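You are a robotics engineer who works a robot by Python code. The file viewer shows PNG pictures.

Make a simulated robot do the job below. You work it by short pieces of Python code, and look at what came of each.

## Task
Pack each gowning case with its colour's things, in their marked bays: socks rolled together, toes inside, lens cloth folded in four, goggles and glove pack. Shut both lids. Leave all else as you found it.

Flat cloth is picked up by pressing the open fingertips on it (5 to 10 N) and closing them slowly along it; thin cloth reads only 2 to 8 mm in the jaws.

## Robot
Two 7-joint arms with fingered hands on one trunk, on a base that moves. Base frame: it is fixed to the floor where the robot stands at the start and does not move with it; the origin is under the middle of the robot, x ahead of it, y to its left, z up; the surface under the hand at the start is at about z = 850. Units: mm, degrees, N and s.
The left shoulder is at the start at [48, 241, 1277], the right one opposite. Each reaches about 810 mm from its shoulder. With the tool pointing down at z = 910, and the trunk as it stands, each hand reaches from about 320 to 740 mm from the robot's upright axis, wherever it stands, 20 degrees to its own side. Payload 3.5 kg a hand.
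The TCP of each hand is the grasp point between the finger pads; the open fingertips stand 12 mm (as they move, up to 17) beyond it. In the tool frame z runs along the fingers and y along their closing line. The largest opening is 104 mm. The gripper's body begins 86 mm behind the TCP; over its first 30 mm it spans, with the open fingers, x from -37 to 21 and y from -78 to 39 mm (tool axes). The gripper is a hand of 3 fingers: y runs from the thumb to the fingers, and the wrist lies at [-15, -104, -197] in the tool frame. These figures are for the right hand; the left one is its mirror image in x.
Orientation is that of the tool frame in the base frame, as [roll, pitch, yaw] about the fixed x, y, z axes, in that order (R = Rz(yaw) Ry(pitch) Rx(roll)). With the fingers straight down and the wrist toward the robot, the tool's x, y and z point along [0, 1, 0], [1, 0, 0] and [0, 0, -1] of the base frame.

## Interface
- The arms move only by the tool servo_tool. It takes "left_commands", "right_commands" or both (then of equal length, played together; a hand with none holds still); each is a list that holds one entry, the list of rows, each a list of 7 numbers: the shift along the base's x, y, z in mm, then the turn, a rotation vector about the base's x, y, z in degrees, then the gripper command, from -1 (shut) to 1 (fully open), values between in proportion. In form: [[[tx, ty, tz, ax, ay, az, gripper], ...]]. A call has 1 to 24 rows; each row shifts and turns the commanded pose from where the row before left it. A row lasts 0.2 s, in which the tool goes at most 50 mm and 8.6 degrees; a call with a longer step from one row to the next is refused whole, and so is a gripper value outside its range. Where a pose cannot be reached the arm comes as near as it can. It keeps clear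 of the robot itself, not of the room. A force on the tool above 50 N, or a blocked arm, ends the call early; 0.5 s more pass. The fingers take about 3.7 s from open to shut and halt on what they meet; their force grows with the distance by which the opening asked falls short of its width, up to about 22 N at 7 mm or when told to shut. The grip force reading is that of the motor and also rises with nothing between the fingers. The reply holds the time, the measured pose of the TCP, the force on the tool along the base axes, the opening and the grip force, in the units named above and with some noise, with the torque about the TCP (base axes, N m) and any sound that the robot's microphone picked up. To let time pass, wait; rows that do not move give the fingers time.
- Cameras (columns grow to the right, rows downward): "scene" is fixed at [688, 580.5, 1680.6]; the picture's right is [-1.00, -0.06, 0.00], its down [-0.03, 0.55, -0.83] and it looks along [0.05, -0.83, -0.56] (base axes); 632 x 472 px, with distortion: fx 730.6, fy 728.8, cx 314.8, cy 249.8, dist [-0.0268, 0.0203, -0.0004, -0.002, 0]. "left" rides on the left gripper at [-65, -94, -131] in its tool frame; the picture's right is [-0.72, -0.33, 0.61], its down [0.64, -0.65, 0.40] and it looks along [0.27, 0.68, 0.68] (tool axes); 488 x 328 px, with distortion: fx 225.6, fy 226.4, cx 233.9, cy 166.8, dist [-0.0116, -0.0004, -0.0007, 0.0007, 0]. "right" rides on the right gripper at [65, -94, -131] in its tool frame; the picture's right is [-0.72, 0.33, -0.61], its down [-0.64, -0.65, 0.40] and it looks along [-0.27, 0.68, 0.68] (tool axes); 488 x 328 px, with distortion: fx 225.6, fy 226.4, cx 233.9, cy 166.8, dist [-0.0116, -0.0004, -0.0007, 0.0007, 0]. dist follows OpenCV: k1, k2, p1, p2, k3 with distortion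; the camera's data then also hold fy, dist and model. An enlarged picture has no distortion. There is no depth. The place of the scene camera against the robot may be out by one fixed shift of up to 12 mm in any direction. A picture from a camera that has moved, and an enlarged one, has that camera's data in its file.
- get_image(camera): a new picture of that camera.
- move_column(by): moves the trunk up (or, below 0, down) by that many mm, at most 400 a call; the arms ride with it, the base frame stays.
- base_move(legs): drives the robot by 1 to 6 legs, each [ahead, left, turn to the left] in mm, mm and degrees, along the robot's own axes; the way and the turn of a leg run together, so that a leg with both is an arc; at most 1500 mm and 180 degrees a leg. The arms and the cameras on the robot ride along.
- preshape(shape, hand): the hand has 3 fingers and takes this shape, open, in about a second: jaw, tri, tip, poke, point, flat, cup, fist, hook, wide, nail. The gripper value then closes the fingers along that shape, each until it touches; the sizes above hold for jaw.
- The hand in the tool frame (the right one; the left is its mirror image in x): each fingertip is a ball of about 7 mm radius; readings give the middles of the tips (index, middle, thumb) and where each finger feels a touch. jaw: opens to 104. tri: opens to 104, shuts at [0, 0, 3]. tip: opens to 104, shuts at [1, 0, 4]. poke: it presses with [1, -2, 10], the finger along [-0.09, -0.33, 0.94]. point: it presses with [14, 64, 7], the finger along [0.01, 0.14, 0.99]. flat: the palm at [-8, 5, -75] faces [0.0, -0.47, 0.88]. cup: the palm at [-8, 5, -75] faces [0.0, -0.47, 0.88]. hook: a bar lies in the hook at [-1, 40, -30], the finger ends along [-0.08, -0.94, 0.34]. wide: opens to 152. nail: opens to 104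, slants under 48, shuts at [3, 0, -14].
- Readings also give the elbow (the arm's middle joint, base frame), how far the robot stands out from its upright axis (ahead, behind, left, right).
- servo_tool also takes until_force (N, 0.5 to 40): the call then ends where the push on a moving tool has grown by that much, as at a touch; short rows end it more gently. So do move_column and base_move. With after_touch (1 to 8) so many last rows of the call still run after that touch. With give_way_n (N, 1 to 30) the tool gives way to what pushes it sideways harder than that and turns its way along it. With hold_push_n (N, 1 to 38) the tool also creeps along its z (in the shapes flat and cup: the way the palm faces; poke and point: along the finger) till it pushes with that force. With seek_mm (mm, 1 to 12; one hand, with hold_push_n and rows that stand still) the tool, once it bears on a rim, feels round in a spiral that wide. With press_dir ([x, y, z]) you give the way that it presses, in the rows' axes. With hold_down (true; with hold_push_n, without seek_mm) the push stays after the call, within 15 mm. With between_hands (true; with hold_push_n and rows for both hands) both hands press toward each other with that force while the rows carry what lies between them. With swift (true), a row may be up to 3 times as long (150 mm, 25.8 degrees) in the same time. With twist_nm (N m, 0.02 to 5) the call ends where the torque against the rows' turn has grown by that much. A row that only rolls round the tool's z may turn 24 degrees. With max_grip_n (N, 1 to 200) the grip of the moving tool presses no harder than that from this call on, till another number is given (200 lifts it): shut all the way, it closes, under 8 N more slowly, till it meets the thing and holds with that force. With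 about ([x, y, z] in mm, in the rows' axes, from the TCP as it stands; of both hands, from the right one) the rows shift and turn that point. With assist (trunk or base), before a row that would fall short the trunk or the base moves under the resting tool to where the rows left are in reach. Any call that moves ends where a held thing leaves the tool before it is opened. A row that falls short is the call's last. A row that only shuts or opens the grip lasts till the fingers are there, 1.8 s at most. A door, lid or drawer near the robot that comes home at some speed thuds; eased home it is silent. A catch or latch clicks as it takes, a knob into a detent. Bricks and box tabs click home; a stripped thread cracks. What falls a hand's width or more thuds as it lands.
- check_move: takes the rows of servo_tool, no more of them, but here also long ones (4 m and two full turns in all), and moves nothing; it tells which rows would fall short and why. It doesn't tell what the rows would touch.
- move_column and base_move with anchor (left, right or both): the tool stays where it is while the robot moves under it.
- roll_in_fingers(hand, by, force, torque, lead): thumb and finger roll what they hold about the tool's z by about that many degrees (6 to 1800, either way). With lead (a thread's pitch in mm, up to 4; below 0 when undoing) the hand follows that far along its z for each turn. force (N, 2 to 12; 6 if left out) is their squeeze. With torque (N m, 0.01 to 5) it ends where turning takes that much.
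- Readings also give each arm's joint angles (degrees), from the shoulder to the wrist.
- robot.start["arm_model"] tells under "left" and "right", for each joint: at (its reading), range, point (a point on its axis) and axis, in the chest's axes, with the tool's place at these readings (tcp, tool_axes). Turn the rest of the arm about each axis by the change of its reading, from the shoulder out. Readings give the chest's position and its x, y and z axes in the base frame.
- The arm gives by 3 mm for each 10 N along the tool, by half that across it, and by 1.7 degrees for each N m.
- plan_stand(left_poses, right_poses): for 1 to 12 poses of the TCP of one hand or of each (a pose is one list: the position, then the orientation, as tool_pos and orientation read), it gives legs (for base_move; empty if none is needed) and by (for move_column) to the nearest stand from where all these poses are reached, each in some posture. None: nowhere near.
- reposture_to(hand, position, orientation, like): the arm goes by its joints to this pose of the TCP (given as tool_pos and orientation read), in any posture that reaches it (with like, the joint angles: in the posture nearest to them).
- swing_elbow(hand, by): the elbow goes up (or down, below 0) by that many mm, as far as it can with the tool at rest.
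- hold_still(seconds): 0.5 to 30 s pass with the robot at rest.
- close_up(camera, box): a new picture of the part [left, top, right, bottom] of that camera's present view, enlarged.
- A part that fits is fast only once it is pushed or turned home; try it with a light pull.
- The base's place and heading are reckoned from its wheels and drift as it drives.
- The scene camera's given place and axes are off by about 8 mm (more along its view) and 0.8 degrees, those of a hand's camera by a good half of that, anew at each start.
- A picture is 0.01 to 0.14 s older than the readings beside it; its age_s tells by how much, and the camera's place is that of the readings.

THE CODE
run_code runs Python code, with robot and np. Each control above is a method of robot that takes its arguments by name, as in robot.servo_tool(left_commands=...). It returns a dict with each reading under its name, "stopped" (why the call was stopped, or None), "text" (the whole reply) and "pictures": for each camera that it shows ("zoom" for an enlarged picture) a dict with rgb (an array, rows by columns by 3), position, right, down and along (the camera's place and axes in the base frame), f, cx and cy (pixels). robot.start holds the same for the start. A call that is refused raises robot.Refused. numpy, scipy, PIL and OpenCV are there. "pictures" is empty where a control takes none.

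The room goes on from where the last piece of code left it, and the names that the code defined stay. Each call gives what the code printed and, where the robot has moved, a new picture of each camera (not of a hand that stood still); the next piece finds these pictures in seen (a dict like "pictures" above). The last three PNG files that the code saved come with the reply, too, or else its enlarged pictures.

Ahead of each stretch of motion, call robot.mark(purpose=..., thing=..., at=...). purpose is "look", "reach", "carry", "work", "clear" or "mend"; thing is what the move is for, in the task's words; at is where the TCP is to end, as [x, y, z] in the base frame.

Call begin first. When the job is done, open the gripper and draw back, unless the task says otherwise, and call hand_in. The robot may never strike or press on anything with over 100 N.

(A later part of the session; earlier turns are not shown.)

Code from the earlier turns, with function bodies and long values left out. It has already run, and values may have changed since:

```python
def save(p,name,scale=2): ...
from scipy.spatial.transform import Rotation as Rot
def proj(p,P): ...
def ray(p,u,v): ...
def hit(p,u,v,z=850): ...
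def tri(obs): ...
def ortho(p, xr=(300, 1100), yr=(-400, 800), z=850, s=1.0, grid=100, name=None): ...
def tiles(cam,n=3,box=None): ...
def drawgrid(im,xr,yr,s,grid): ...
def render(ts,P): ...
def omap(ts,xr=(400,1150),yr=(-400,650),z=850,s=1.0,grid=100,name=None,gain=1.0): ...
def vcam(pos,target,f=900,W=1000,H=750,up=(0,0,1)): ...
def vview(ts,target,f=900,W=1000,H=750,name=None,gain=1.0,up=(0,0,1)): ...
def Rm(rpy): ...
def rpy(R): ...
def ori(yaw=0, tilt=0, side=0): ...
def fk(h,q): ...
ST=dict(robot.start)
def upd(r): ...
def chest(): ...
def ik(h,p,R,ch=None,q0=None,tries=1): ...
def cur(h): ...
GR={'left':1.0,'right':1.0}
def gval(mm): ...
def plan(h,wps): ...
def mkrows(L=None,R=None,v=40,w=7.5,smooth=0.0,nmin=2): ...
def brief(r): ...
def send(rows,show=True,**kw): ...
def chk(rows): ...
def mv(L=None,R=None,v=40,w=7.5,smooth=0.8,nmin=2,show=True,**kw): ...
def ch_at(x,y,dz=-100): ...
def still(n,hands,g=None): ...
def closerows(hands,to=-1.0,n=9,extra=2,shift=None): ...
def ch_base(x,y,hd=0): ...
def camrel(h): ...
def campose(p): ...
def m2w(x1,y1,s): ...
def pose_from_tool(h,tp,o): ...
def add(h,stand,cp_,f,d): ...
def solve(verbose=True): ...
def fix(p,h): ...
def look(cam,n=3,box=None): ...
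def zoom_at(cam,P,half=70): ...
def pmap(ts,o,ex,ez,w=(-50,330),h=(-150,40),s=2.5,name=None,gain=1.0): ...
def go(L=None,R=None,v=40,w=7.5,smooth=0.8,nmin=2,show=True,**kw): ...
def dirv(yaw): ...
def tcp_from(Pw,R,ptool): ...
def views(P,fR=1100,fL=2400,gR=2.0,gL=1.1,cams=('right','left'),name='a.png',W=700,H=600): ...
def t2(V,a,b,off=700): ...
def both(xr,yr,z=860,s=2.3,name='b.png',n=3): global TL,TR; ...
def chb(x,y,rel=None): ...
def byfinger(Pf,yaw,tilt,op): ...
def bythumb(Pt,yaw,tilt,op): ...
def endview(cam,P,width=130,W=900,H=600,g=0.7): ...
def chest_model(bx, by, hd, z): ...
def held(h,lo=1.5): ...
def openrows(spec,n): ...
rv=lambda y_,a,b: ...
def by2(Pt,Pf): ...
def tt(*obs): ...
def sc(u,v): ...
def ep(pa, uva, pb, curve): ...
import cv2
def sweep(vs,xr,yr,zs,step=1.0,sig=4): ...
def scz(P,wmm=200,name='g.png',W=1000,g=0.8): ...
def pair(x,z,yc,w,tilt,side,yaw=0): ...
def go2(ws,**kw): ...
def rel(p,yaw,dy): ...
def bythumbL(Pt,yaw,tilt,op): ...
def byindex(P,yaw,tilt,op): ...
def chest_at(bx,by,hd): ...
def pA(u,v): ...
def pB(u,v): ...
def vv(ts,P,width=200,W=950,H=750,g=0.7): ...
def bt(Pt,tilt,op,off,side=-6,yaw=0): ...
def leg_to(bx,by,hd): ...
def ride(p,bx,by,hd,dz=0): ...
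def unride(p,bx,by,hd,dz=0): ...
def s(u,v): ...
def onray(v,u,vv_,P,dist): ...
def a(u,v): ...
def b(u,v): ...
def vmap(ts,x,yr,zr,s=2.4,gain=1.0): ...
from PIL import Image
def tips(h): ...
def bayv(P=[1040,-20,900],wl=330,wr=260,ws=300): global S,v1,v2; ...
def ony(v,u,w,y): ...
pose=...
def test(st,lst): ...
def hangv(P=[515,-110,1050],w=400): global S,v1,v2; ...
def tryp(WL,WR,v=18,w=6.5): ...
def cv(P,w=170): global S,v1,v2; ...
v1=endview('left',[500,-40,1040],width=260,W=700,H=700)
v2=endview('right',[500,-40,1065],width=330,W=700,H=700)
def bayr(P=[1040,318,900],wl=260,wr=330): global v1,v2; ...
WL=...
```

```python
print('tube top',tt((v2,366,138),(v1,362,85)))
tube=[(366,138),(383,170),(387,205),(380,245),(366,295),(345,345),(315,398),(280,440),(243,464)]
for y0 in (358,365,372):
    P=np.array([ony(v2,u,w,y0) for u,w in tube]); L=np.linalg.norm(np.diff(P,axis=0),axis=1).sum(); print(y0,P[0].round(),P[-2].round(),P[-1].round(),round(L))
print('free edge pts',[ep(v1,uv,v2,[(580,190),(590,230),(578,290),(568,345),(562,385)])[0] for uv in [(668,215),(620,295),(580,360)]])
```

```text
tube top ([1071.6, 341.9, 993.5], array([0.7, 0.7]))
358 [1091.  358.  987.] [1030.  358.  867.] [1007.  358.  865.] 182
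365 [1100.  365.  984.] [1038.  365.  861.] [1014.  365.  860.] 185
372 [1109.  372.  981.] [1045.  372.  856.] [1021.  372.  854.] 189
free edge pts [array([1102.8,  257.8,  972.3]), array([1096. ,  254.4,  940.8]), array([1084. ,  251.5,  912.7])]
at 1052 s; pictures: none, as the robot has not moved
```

```python
robot.mark(purpose="work", thing="red lens cloth", at=[1055,301,915])
WL=[(np.array([1124,304,990.]),ori(-10,28),0),(np.array([1123,303,965.]),ori(-11,29),0),(np.array([1110,302,951.]),ori(-12,28),0),(np.array([1086,301,941.]),ori(-13,25),0),(np.array([1058,301,921.]),ori(-14,21),0)]
r=go(L=WL,v=7,w=3)
bayr([1050,308,890],230,260)
Image.fromarray(omap(look('left',3),xr=(960,1150),yr=(210,410),z=858,s=4,grid=25)).save('b.png')
```

```text
t=1057.2 stop=None
  L p=[1057.6, 301.0, 919.7] o=[159.3, -0.1, 75.8] F=[-0.1, -1.4, -0.9] open=0.0 gf=15.8 q=[85, 62, -79, 73, 56, -31, 32]
  R p=[799.9, 45.8, 1019.4] o=[170.0, 0.0, 126.7] F=[-0.6, 0.3, 0.0] open=26.8 gf=0.0 q=[124, 4, -108, 84, 92, -33, 31] | left joints allow a turn about the tool's z of: [0.0, -110.0] | robot x, y, heading: [242.2, 87.0, -19.4] | chest position: [311.0, 67.9, 1135.4]
at 1057 s; pictures: scene, left, a.png, b.png
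```

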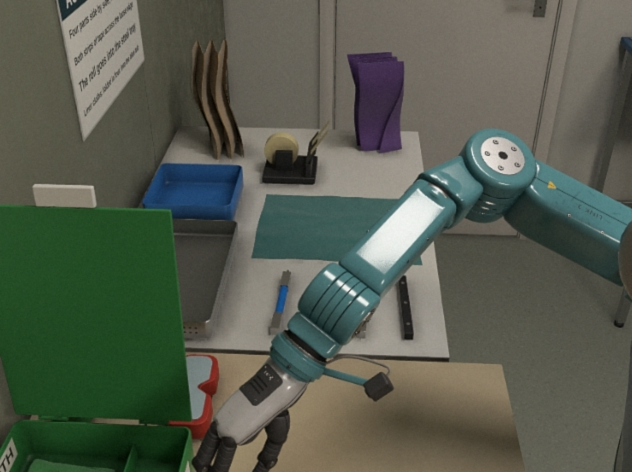

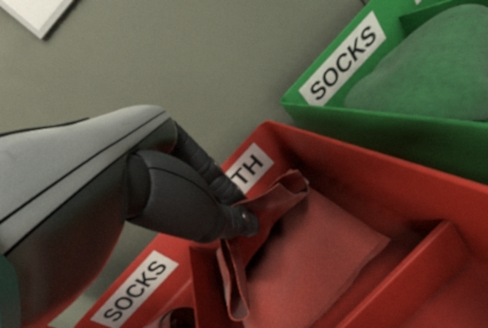

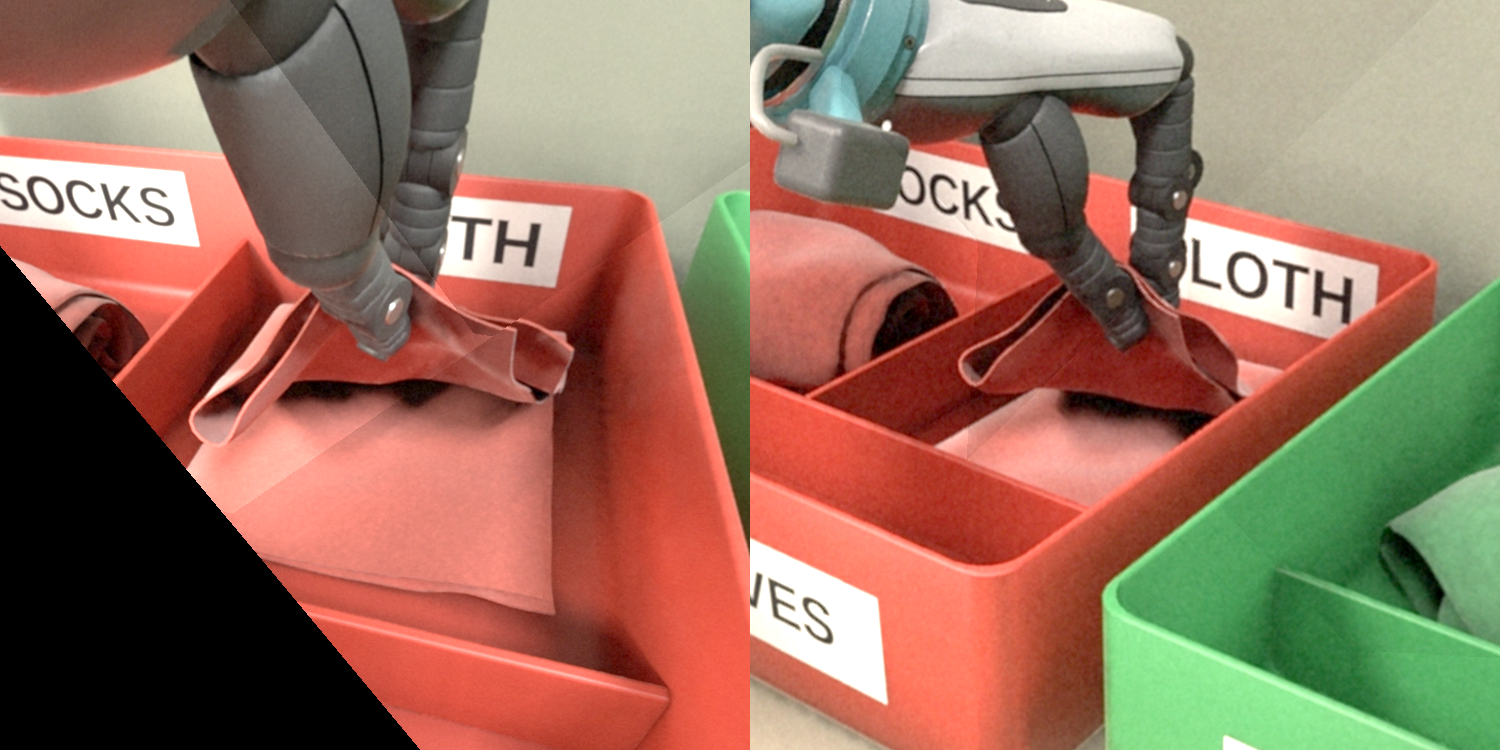

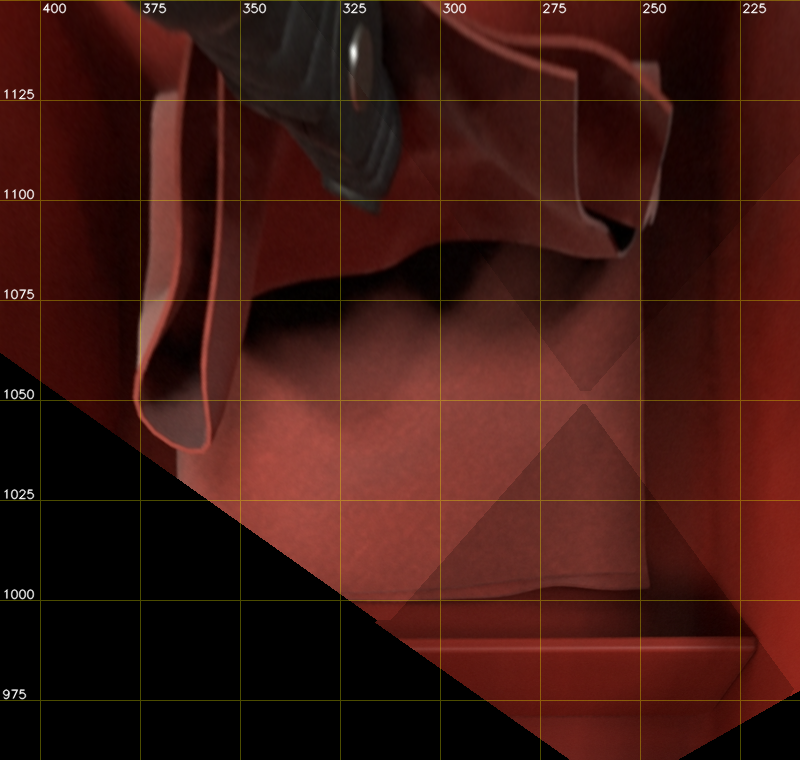

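```python
print('tube top',tt((v1,205,432),(v2,216,374)))
print('inner corner',tt((v1,514,328),(v2,427,316)),'outer',tt((v1,572,348),(v2,478,345)))
print('free kink',tt((v1,537,402),(v2,489,400)))
print('fold R',[hit(v1,562,332,z).round() for z in (865,872,880)],'fold L',[hit(v1,282,305,z).round() for z in (865,872,880)])
print('fold in right view',[hit(v2,495,362,z).round() for z in (865,872,880)],[hit(v2,530,370,z).round() for z in (865,872,880)])
print(tips('left'))
```

```text
tube top ([1008.2, 343.1, 897.1], array([0.6, 0.6]))
inner corner ([1025.6, 270.4, 931.3], array([0.5, 0.5])) outer ([1033.4, 256.3, 922.5], array([0.3, 0.3]))
free kink ([1045.2, 259.5, 895.9], array([1.7, 1.7]))
fold R [array([1124.,  248.,  865.]), array([1114.,  249.,  872.]), array([1102.,  251.,  880.])] fold L [array([1115.,  366.,  865.]), array([1105.,  361.,  872.]), array([1094.,  356.,  880.])]
fold in right view [array([1126.,  306.,  865.]), array([1114.,  299.,  872.]), array([1100.,  290.,  880.])] [array([1128.,  291.,  865.]), array([1116.,  285.,  872.]), array([1102.,  277.,  880.])]
[[1060.1  299.3  915.9]
 [1063.8  310.3  916.4]
 [1049.5  304.2  910.6]]
at 1057 s; pictures: none, as the robot has not moved
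```

```python
robot.mark(purpose="work", thing="red lens cloth", at=[1043,299,898])
r=go(L=[(np.array([1049,300,910.]),ori(-18,22),0),(np.array([1043,299,898.]),ori(-21,23),0)],v=4,w=2)
bayr([1045,308,885],210,240)
print(tips('left'))
```

```text
t=1059.4 stop=None
  L p=[1043.7, 299.3, 898.2] o=[157.0, 0.3, 69.3] F=[-0.4, -1.5, -0.8] open=0.0 gf=16.1 q=[82, 64, -80, 75, 64, -22, 23]
  R p=[800.0, 45.7, 1019.4] o=[170.0, 0.0, 126.7] F=[-0.8, 0.1, 0.0] open=26.8 gf=0.1 q=[124, 4, -108, 84, 92, -33, 31] | left joints allow a turn about the tool's z of: [0.0, 0.0] | robot x, y, heading: [242.2, 87.0, -19.4] | chest position: [311.0, 67.8, 1135.4]
[[1046.1  297.3  894.5]
 [1051.   307.8  895. ]
 [1036.4  303.2  888.7]]
at 1059 s; pictures: scene, left, a.png
```

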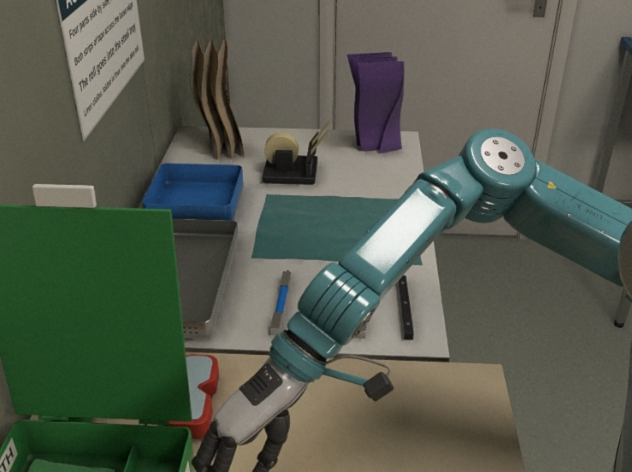

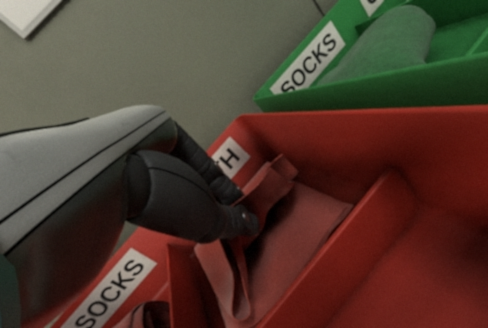

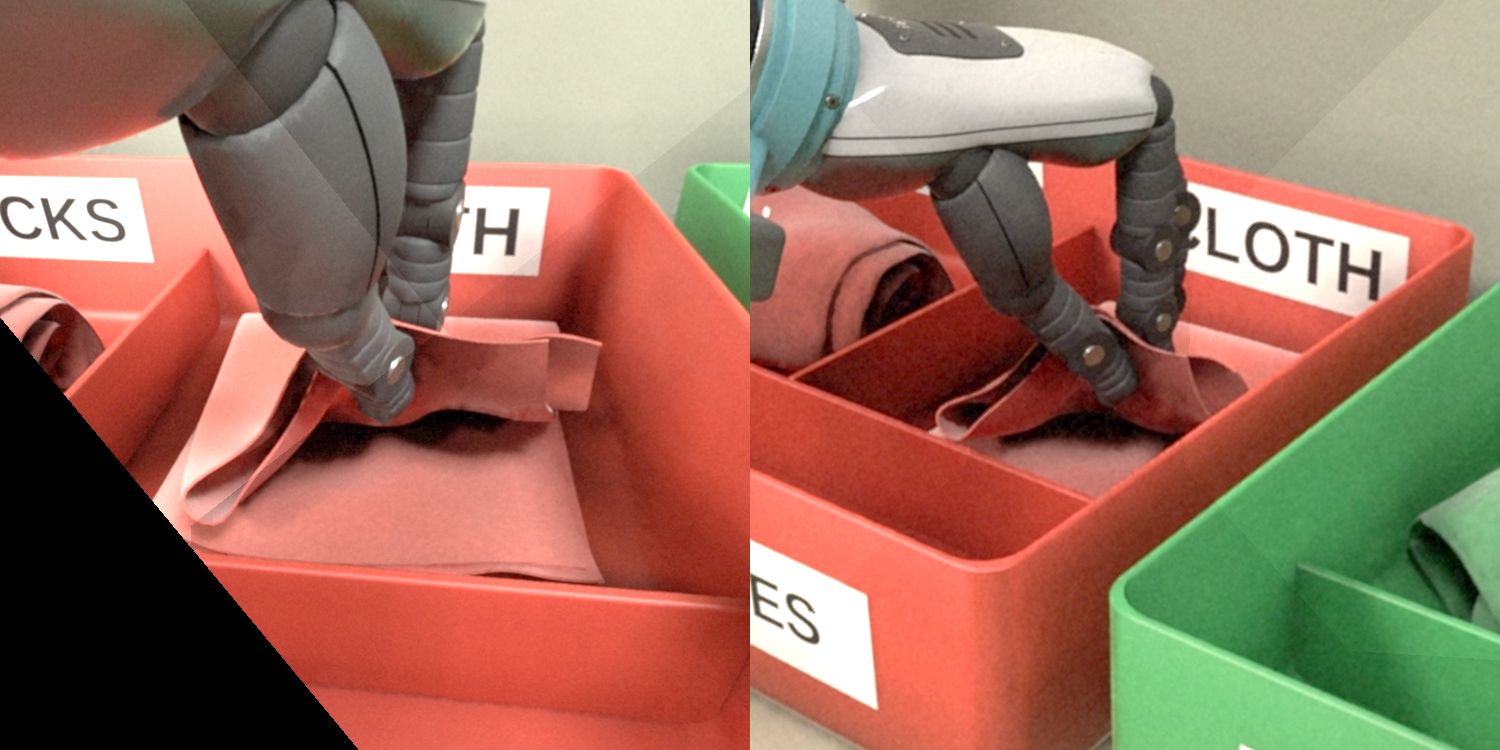

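```python
robot.mark(purpose="clear", thing="red lens cloth", at=[1020,299,893])
GR['left']=gval(1)
WL=[bythumb(np.array([1022,302,885.]),-17,21,9),bythumb(np.array([1002,302,886.]),-10,13,24)]
r=go(L=WL,v=4,w=2.5,until_force=5)
print(tips('left'))
bayr([1045,308,880],210,240)
```

```text
t=1061.5 stop=None
  L p=[1019.4, 298.3, 893.5] o=[167.0, -0.1, 79.7] F=[0.2, -1.1, -0.8] open=25.2 gf=0.0 q=[83, 63, -77, 81, 52, -42, 40]
  R p=[800.0, 45.7, 1019.4] o=[170.0, 0.0, 126.7] F=[-0.8, 0.0, 0.1] open=26.8 gf=0.1 q=[124, 4, -108, 84, 92, -33, 31] | left joints allow a turn about the tool's z of: [20.0, -110.0] | robot x, y, heading: [242.2, 87.0, -19.4] | chest position: [311.0, 67.8, 1135.4]
[[1037.8  289.7  894. ]
 [1040.3  305.8  893.9]
 [1000.5  301.5  885.8]]
at 1062 s; pictures: scene, left, a.png
```

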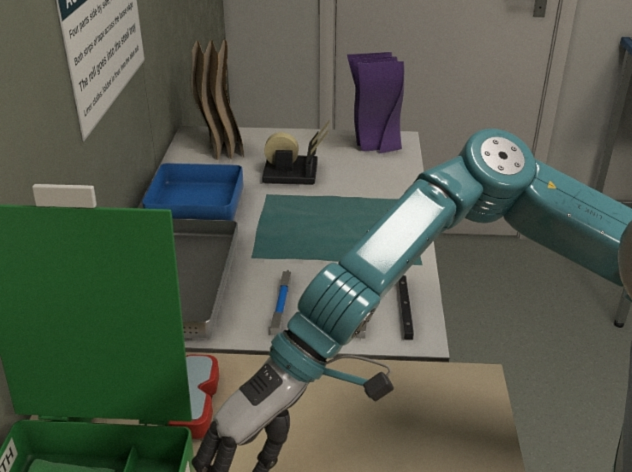

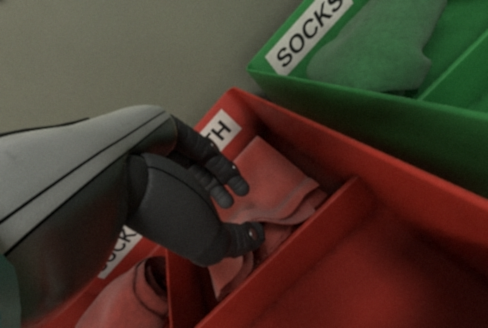

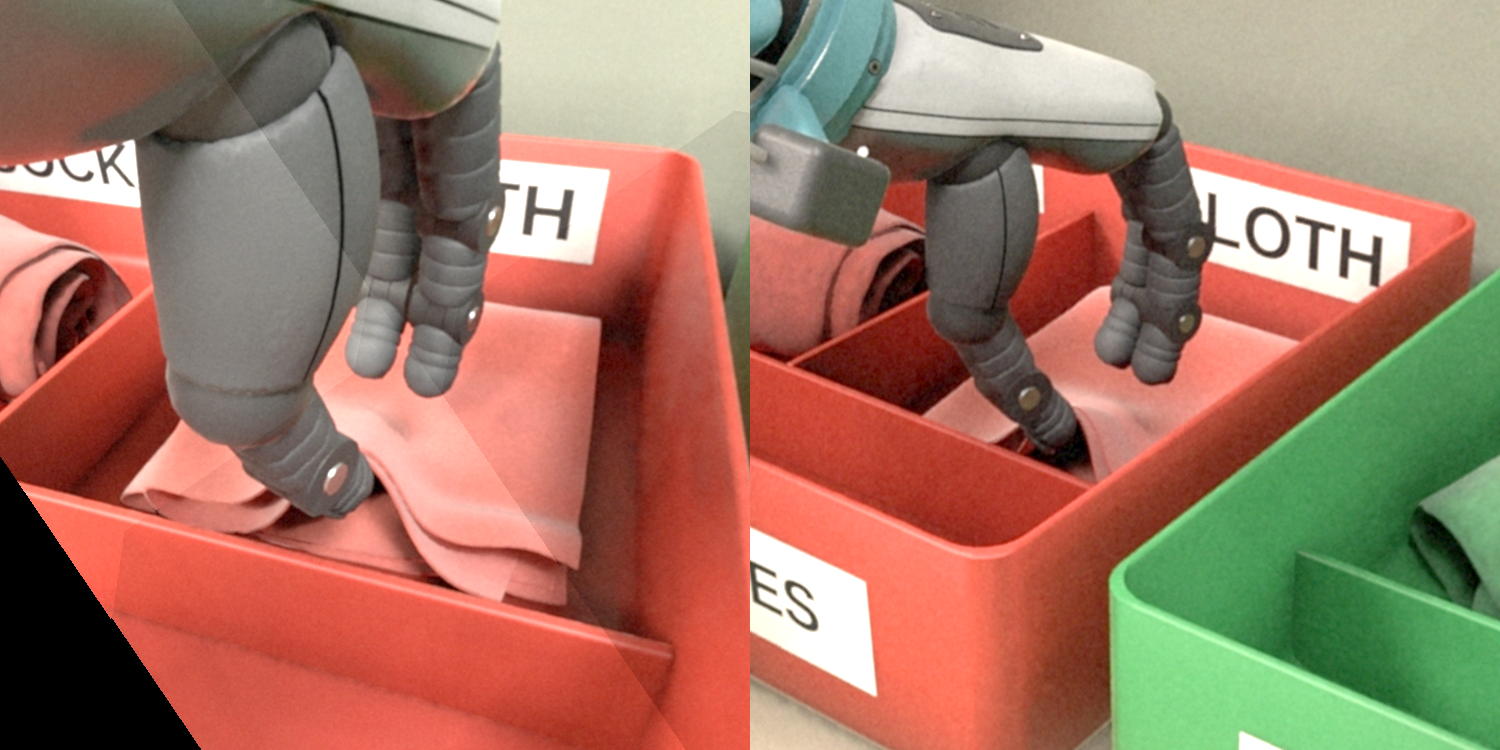

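```python
robot.mark(purpose="clear", thing="red lens cloth", at=[1015,298,965])
WL=[bythumb(np.array([994,302,890.]),-9,8,27),bythumb(np.array([991,302,906.]),-9,5,28),bythumb(np.array([993,302,960.]),-9,3,30)]
r=go(L=WL,v=7,w=2.5)
bayr([1050,308,868],200,240)
Image.fromarray(omap(look('left',3),xr=(960,1150),yr=(210,410),z=862,s=4,grid=25)).save('b.png')
```

```text
t=1064.4 stop=None
  L p=[1014.4, 299.4, 964.3] o=[176.9, 0.1, 80.9] F=[0.4, -1.2, -0.2] open=31.0 gf=0.1 q=[96, 59, -77, 74, 67, -61, 28]
  R p=[799.9, 45.8, 1019.6] o=[170.0, 0.0, 126.7] F=[-0.6, 0.3, 0.0] open=26.8 gf=0.1 q=[124, 4, -108, 84, 92, -33, 31] | left joints allow a turn about the tool's z of: [50.0, -90.0] | robot x, y, heading: [242.2, 87.0, -19.4] | chest position: [311.1, 67.8, 1134.5]
at 1064 s; pictures: scene, left, a.png, b.png
```

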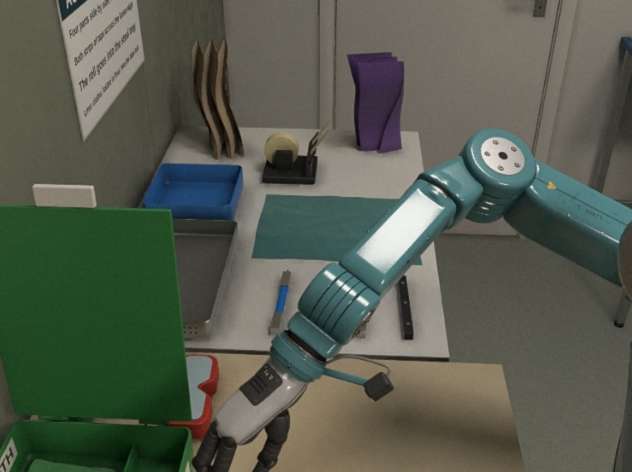

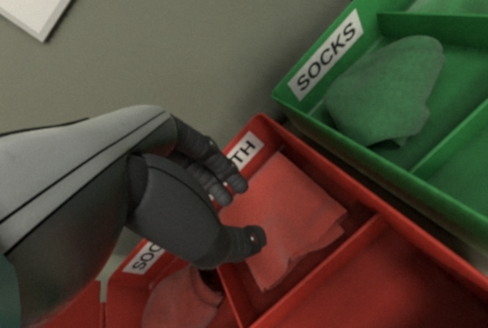

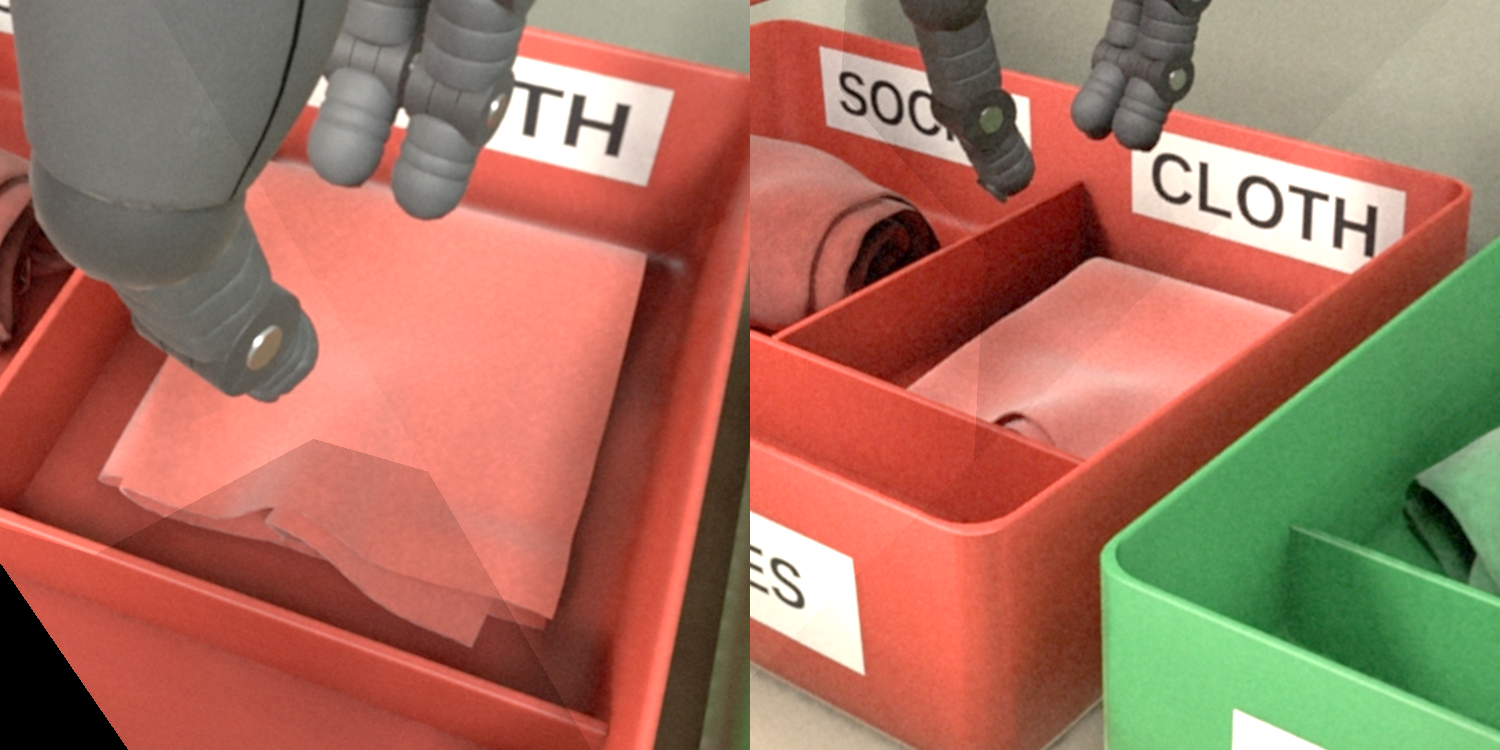

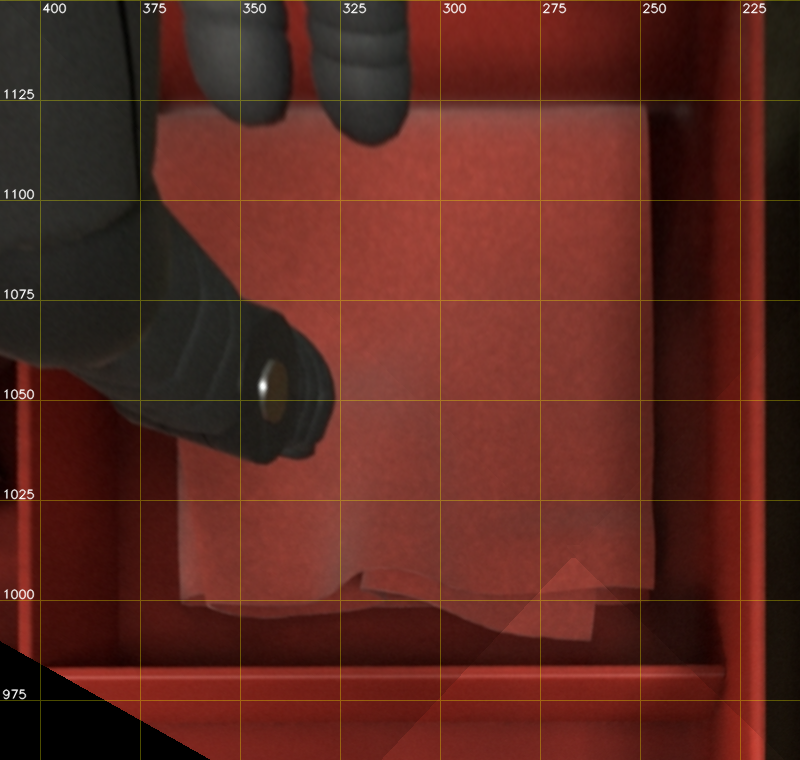

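```python
def ch_at(st,dz=0):
    ch=chest_at(*st); return (ch[0]+Rot.from_euler('z',st[2],degrees=True).apply([-dz/3.0,0,dz]),ch[1])
def show(st,dz,lst,h='left'):
    ch=ch_at(st,dz) if st else chest(); print('stand',st,dz)
    for nm,p,R in lst:
        e,q,el=ik(h,p,R,ch=ch,tries=5); print('   ',nm,round(e,1),q.round(),el.round())
lst=[('pickG',[526,437,862],ori(-45,0)),('pickG up',[526,437,920],ori(-45,0)),('placeG',[934,118,866],ori(-90,0)),('pickR180',[528,160,862],ori(-176,0)),('pickR0',[528,160,862],ori(4,0)),('placeR-90',[932,322,866],ori(-90,0)),('placeR+90',[932,322,866],ori(90,0))]
show((242,87,-19.4),0,lst); show((242,30,-19),0,lst); show((242,50,-20),30,lst)
r=robot.plan_stand(left_poses=[pose(p,R) for nm,p,R in lst[:3]]); print(r['text'])
r=robot.plan_stand(left_poses=[pose(p,R) for nm,p,R in [lst[3],lst[5]]]); print(r['text'])
```

```text
stand (242, 87, -19.4) 0
    pickG 0.1 [167.  42.  91. 141.  75.  58. -15.] [ 562.  472. 1316.]
    pickG up 6.1 [154.  31.  87. 141.  68.  76.  -8.] [ 605.  411. 1326.]
    placeG 0.0 [ 82.  34. -61.  51.  99. -75. -62.] [ 698.  345. 1058.]
    pickR180 0.0 [ 77.  52. -80. 136. 108. -84. -75.] [ 664.  430. 1048.]
    pickR0 75.6 [ 103.   -1. -115.  141.   79. -112.  169.] [ 684.  160. 1129.]
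    placeR-90 0.0 [ 79.  52. -56.  44. 106. -87. -84.] [ 667.  434. 1068.]
    placeR+90 0.0 [  89.   43.  -82.   66.   54. -111.  128.] [ 693.  384. 1084.]
stand (242, 30, -19) 0
    pickG 0.0 [-60. 138. -78. 129.  84.  98. -15.] [ 665.  380. 1191.]
    pickG up 0.1 [ -48.  143.  -92.  131. -106.  -98.  169.] [ 656.  364. 1245.]
    placeG 0.0 [ 81.  40. -60.  53. 101. -77. -66.] [ 688.  323. 1059.]
    pickR180 0.0 [ 77.  65. -82. 141. 110. -84. -84.] [ 628.  432. 1071.]
    pickR0 107.5 [-39. -20. -50. 141. -92. -80.  37.] [179. 180. 939.]
    placeR-90 0.1 [ 83.  50. -54.  28. 102. -93. -96.] [ 674.  368. 1079.]
    placeR+90 0.0 [  89.   49.  -82.   68.   53. -108.  123.] [ 678.  362. 1088.]
stand (242, 50, -20) 30
    pickG 0.2 [  69.  144. -114.  131.  148.  -25.  -97.] [ 282.  508. 1272.]
    pickG up 0.0 [-32. 141. -89. 134.  74.  79. -10.] [ 614.  400. 1319.]
    placeG 0.0 [ 79.  36. -59.  46. 100. -75. -70.] [ 686.  317. 1077.]
    pickR180 0.0 [ 75.  60. -85. 136. 105. -82. -84.] [ 635.  431. 1085.]
    pickR0 84.2 [ -11.    4.  -56.  141.  109.  112. -134.] [307. 285. 875.]
    placeR-90 0.1 [ 81.  46. -53.  22. 101. -90. -99.] [ 676.  367. 1099.]
    placeR+90 0.0 [  86.   46.  -83.   63.   52. -105.  125.] [ 680.  360. 1105.]
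legs: []
by: -200.0
legs: [[75.0, 75.0, 0.0], [0.0, 0.0, -15.0]]
by: 100.0
at 1064 s; pictures: scene
```

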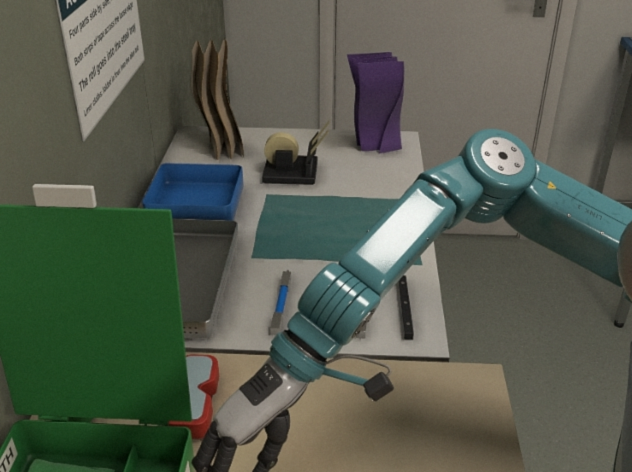

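```python
robot.mark(purpose="reach", thing="red glove pack", at=[530,160,935])
WL=[(np.array([930,285,1000.]),ori(-35,0),60),(np.array([720,235,985.]),ori(-105,0),95),(np.array([560,170,950.]),ori(-165,0),104),(np.array([530,160,935.]),ori(-176,0),104)]
tryp(WL,None,v=35,w=8)
r=go(L=WL,v=35,w=8)
TL=look('left',3)
Image.fromarray(np.hstack([omap(TL,xr=(440,620),yr=(80,250),z=872,s=4,grid=25),omap(TL,xr=(440,620),yr=(80,250),z=850,s=4,grid=25)])).save('b.png')
```

```text
22 every row is in reach
t=1069.3 stop=None
  L p=[529.5, 159.5, 934.6] o=[-180.0, 0.1, -85.9] F=[0.9, -0.6, -0.4] open=99.9 gf=0.0 q=[87, 51, -75, 137, 122, -86, -69]
  R p=[800.0, 45.6, 1019.2] o=[170.0, 0.0, 126.8] F=[-0.1, 1.0, 0.1] open=26.8 gf=0.1 q=[125, 4, -108, 84, 93, -33, 31] | left joints allow a turn about the tool's z of: [110.0, -20.0] | robot x, y, heading: [242.2, 87.0, -19.4] | chest position: [311.1, 67.8, 1134.7]
at 1069 s; pictures: scene, left, b.png
```

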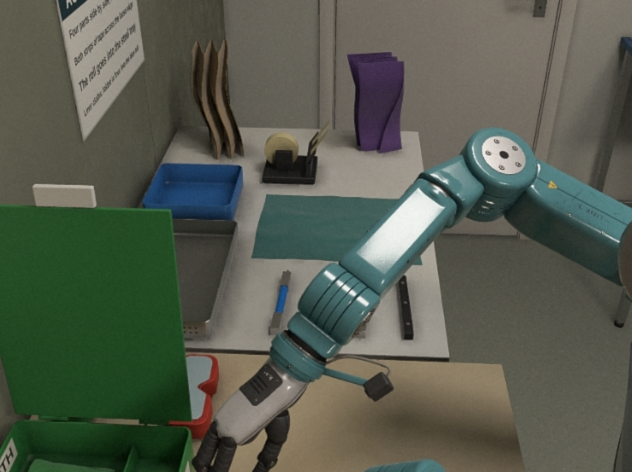

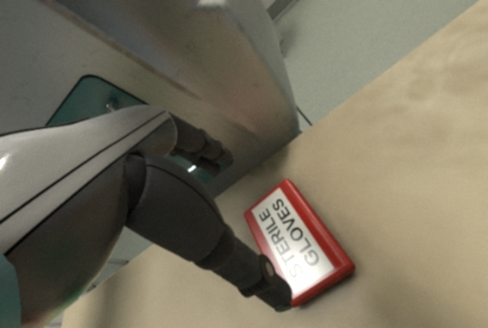

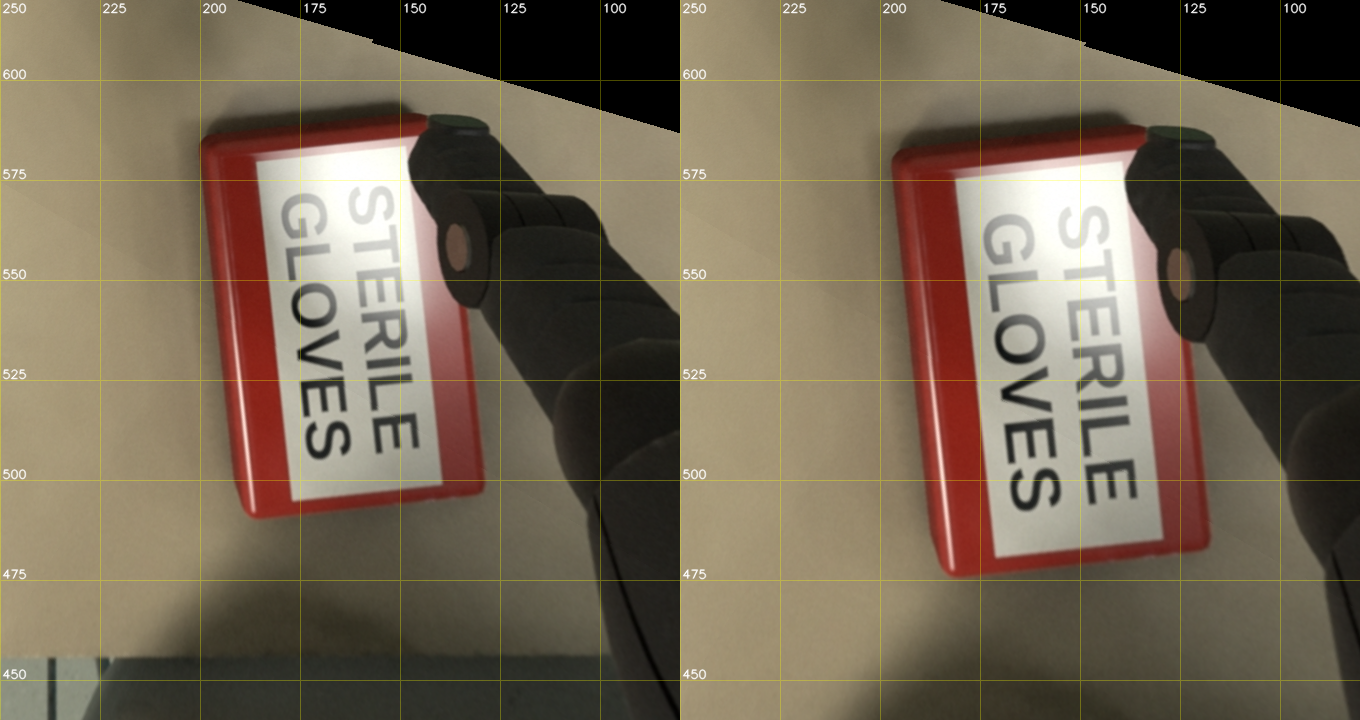

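```python
robot.mark(purpose="reach", thing="red glove pack", at=[540,164,866])
r=upd(robot.preshape(shape='wide',hand='left')); GR['left']=1.0; brief(r)
def wd(mm): return mm*104/152.
R=ori(-174,0)
r=go(L=[(np.array([539,163.5,905.]),R,wd(122)),(np.array([540,164,867.]),R,wd(114))],v=12,w=4)
print(tips('left'),ST['left_fingertips'])
v1=endview('left',[540,163,865],width=190,W=900,H=700); Image.fromarray(v1['rgb']).save('a.png')
```

```text
t=1070.2 stop=None
  L p=[530.3, 159.4, 934.4] o=[-180.0, 0.0, -85.8] F=[2.6, -0.7, -1.6] open=149.5 gf=0.0 q=[87, 51, -75, 137, 122, -86, -69]
  R p=[800.1, 45.4, 1019.0] o=[170.0, 0.0, 126.7] F=[-0.3, 1.0, 0.0] open=26.8 gf=0.1 q=[125, 4, -108, 84, 93, -33, 31] | left_touch: [-, [12.9, 89.5, -29.6], -] | robot x, y, heading: [242.2, 87.0, -19.4] | chest position: [311.1, 67.8, 1134.7]
t=1072.1 stop=None
  L p=[538.8, 164.6, 866.7] o=[-179.8, 0.0, -84.3] F=[-0.3, -1.0, -0.5] open=115.5 gf=0.1 q=[78, 53, -80, 135, 109, -83, -76]
  R p=[800.1, 45.5, 1019.0] o=[170.0, 0.0, 126.7] F=[-0.1, 0.9, 0.1] open=26.8 gf=0.0 q=[125, 4, -108, 84, 93, -33, 31] | left joints allow a turn about the tool's z of: [110.0, -30.0] | robot x, y, heading: [242.2, 87.0, -19.4] | chest position: [311.1, 67.8, 1134.7]
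[[476.7 163.8 866.3]
 [476.7 147.3 865.1]
 [603.7 171.2 869. ]] [[-5.4, 61.9, 0.2], [11.0, 63.5, 1.4], [-0.1, -65.2, -2.1]]
at 1072 s; pictures: scene, left, a.png
```

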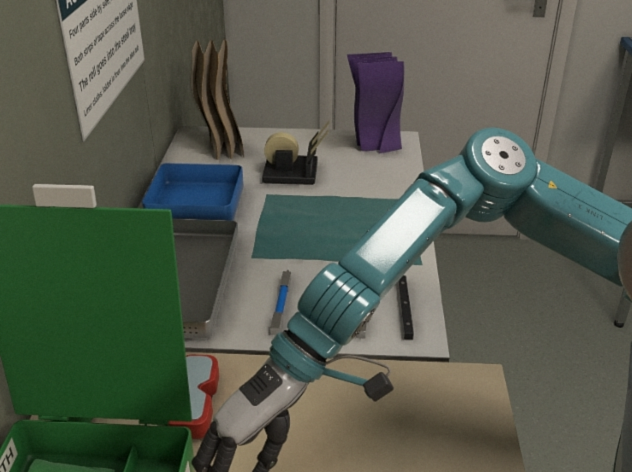

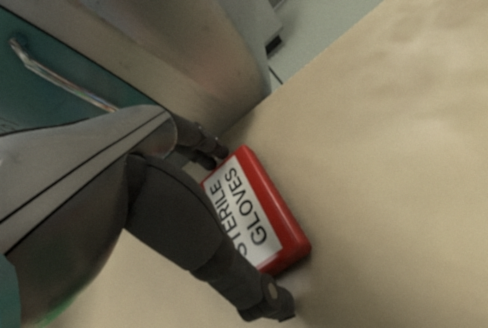

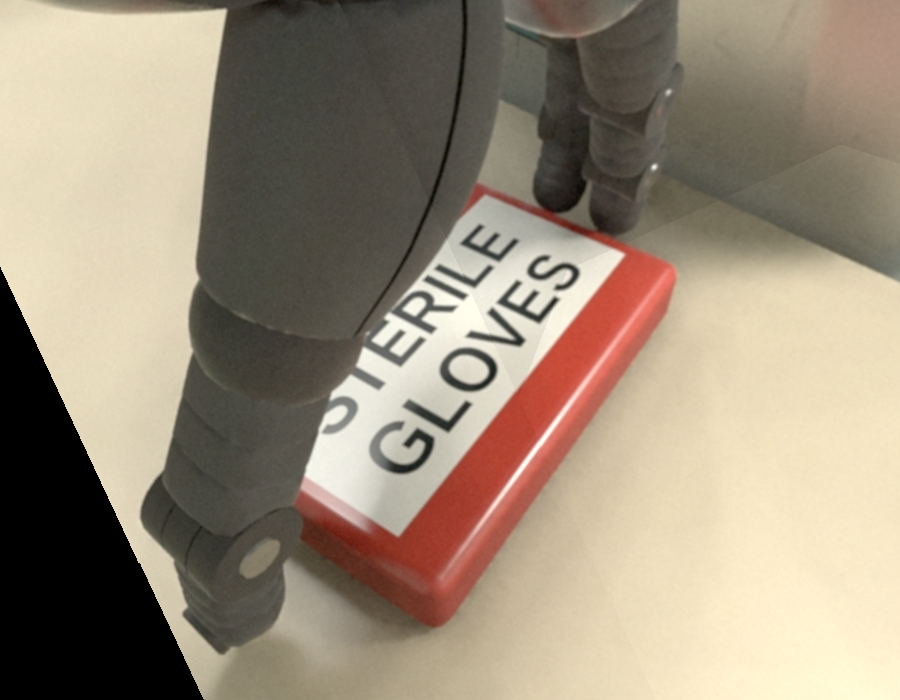

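```python
print(ST['robot x, y, heading']); print(cur('left')[0], tips('left'), GR)
pl=robot.get_image(camera='left')['pictures']['left']; pr=robot.get_image(camera='right')['pictures']['right']; ps=robot.get_image(camera='scene')['pictures']['scene']
Image.fromarray(np.hstack([cv2.resize(pl['rgb'],None,fx=2,fy=2,interpolation=cv2.INTER_CUBIC),cv2.resize(pr['rgb'],None,fx=2,fy=2,interpolation=cv2.INTER_CUBIC)])).save('a.png')
Image.fromarray(cv2.resize(ps['rgb'],None,fx=2,fy=2,interpolation=cv2.INTER_CUBIC)).save('s.png')
v=endview('left',[540,163,865],width=200,W=900,H=700); Image.fromarray(v['rgb']).save('b.png')
```

```text
[242.2, 87.0, -19.4]
[538.8 164.6 866.7] [[476.7 163.8 866.3]
 [476.7 147.3 865.1]
 [603.7 171.2 869. ]] {'left': 0.5, 'right': -0.4807692307692307}
at 1072 s; pictures: a.png, s.png, b.png
```

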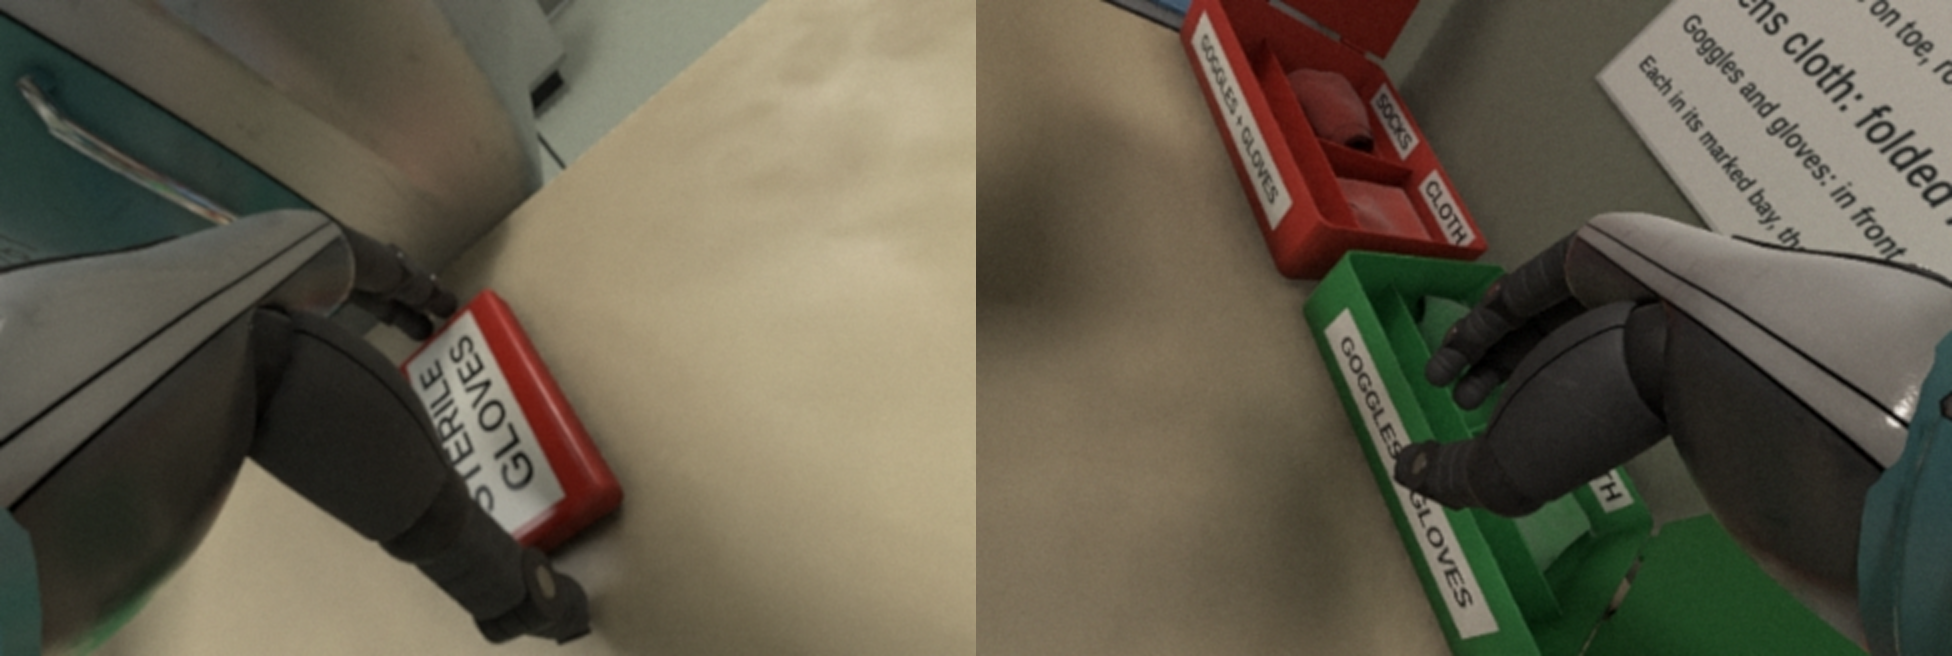

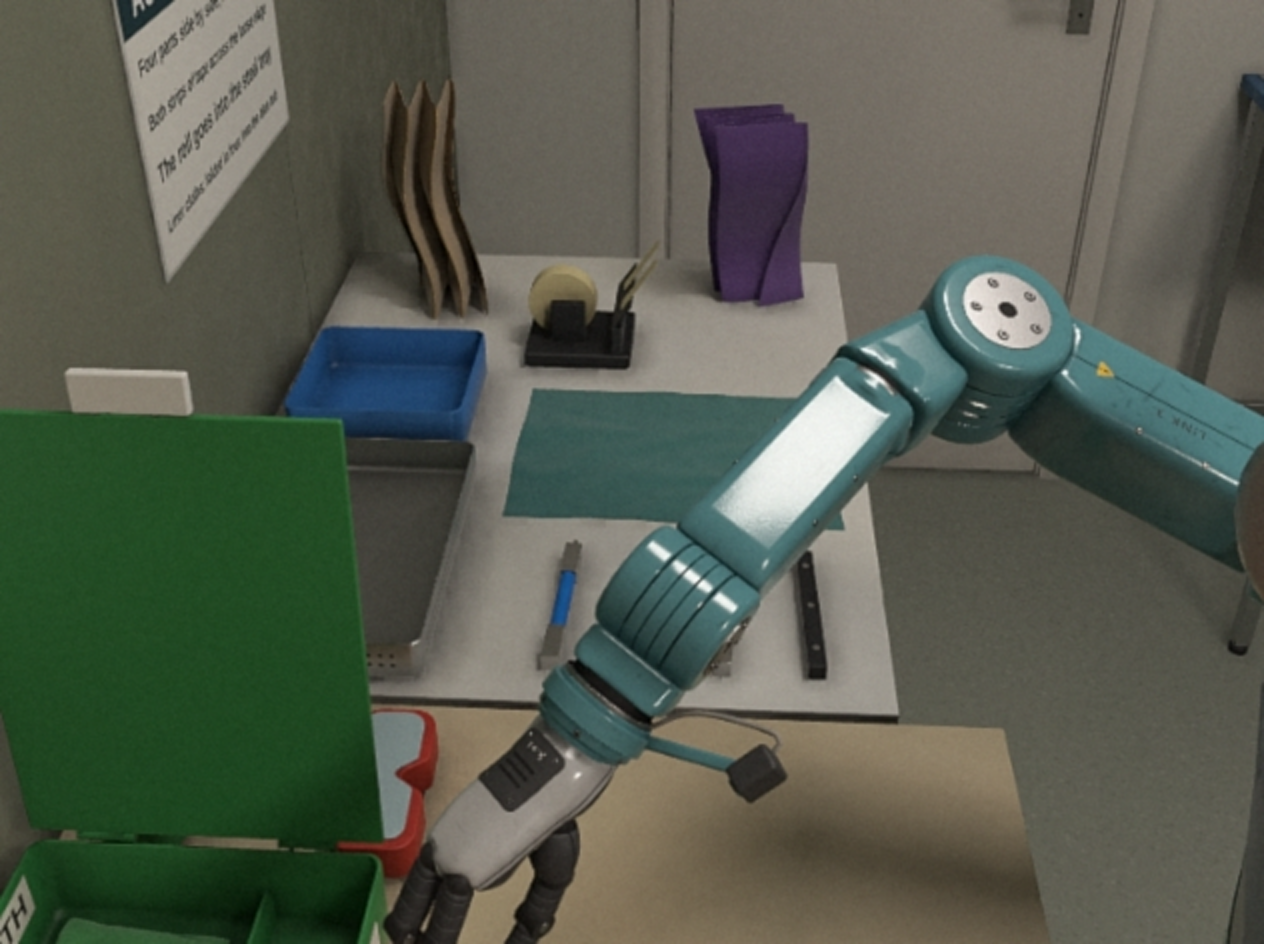

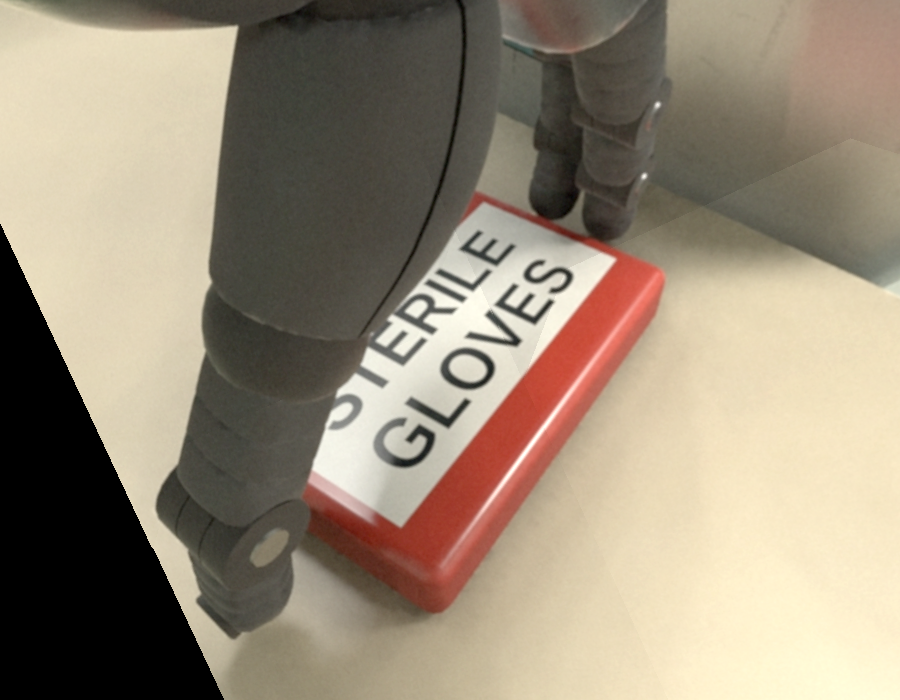

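```python
robot.mark(purpose='reach',thing='red glove pack',at=[539,164,865])
r=send(closerows(['left'],to=gval(wd(80)),n=4,extra=2,shift={'left':[0,0,-2]}),max_grip_n=13)
print(tips('left'))
v=endview('left',[540,163,865],width=200,W=900,H=700); Image.fromarray(v['rgb']).save('b.png')
```

```text
t=1073.9 stop=None
  L p=[539.2, 164.5, 866.9] o=[-179.7, 0.0, -84.3] F=[0.6, -0.7, 2.7] open=96.1 gf=13.2 q=[78, 53, -80, 135, 109, -83, -76]
  R p=[800.0, 45.5, 1019.0] o=[170.0, 0.0, 126.7] F=[-0.1, 0.9, 0.2] open=26.8 gf=0.1 q=[125, 4, -108, 84, 93, -33, 31] | left_mean force: [0.54, -0.93, 2.74] | left_touch: [[-6.6, 50.9, -1.5], [10.0, 51.2, 3.4], [-0.3, -48.0, -1.5]] | right_mean force: [-0.12, 0.94, 0.07] | left joints allow a turn about the tool's z of: [110.0, -30.0] | robot x, y, heading: [242.2, 87.0, -19.4] | chest position: [311.0, 67.8, 1134.7]
[[481.6 164.7 863.7]
 [485.  148.6 863.2]
 [592.7 170.3 864.5]]
at 1074 s; pictures: scene, left, b.png
```

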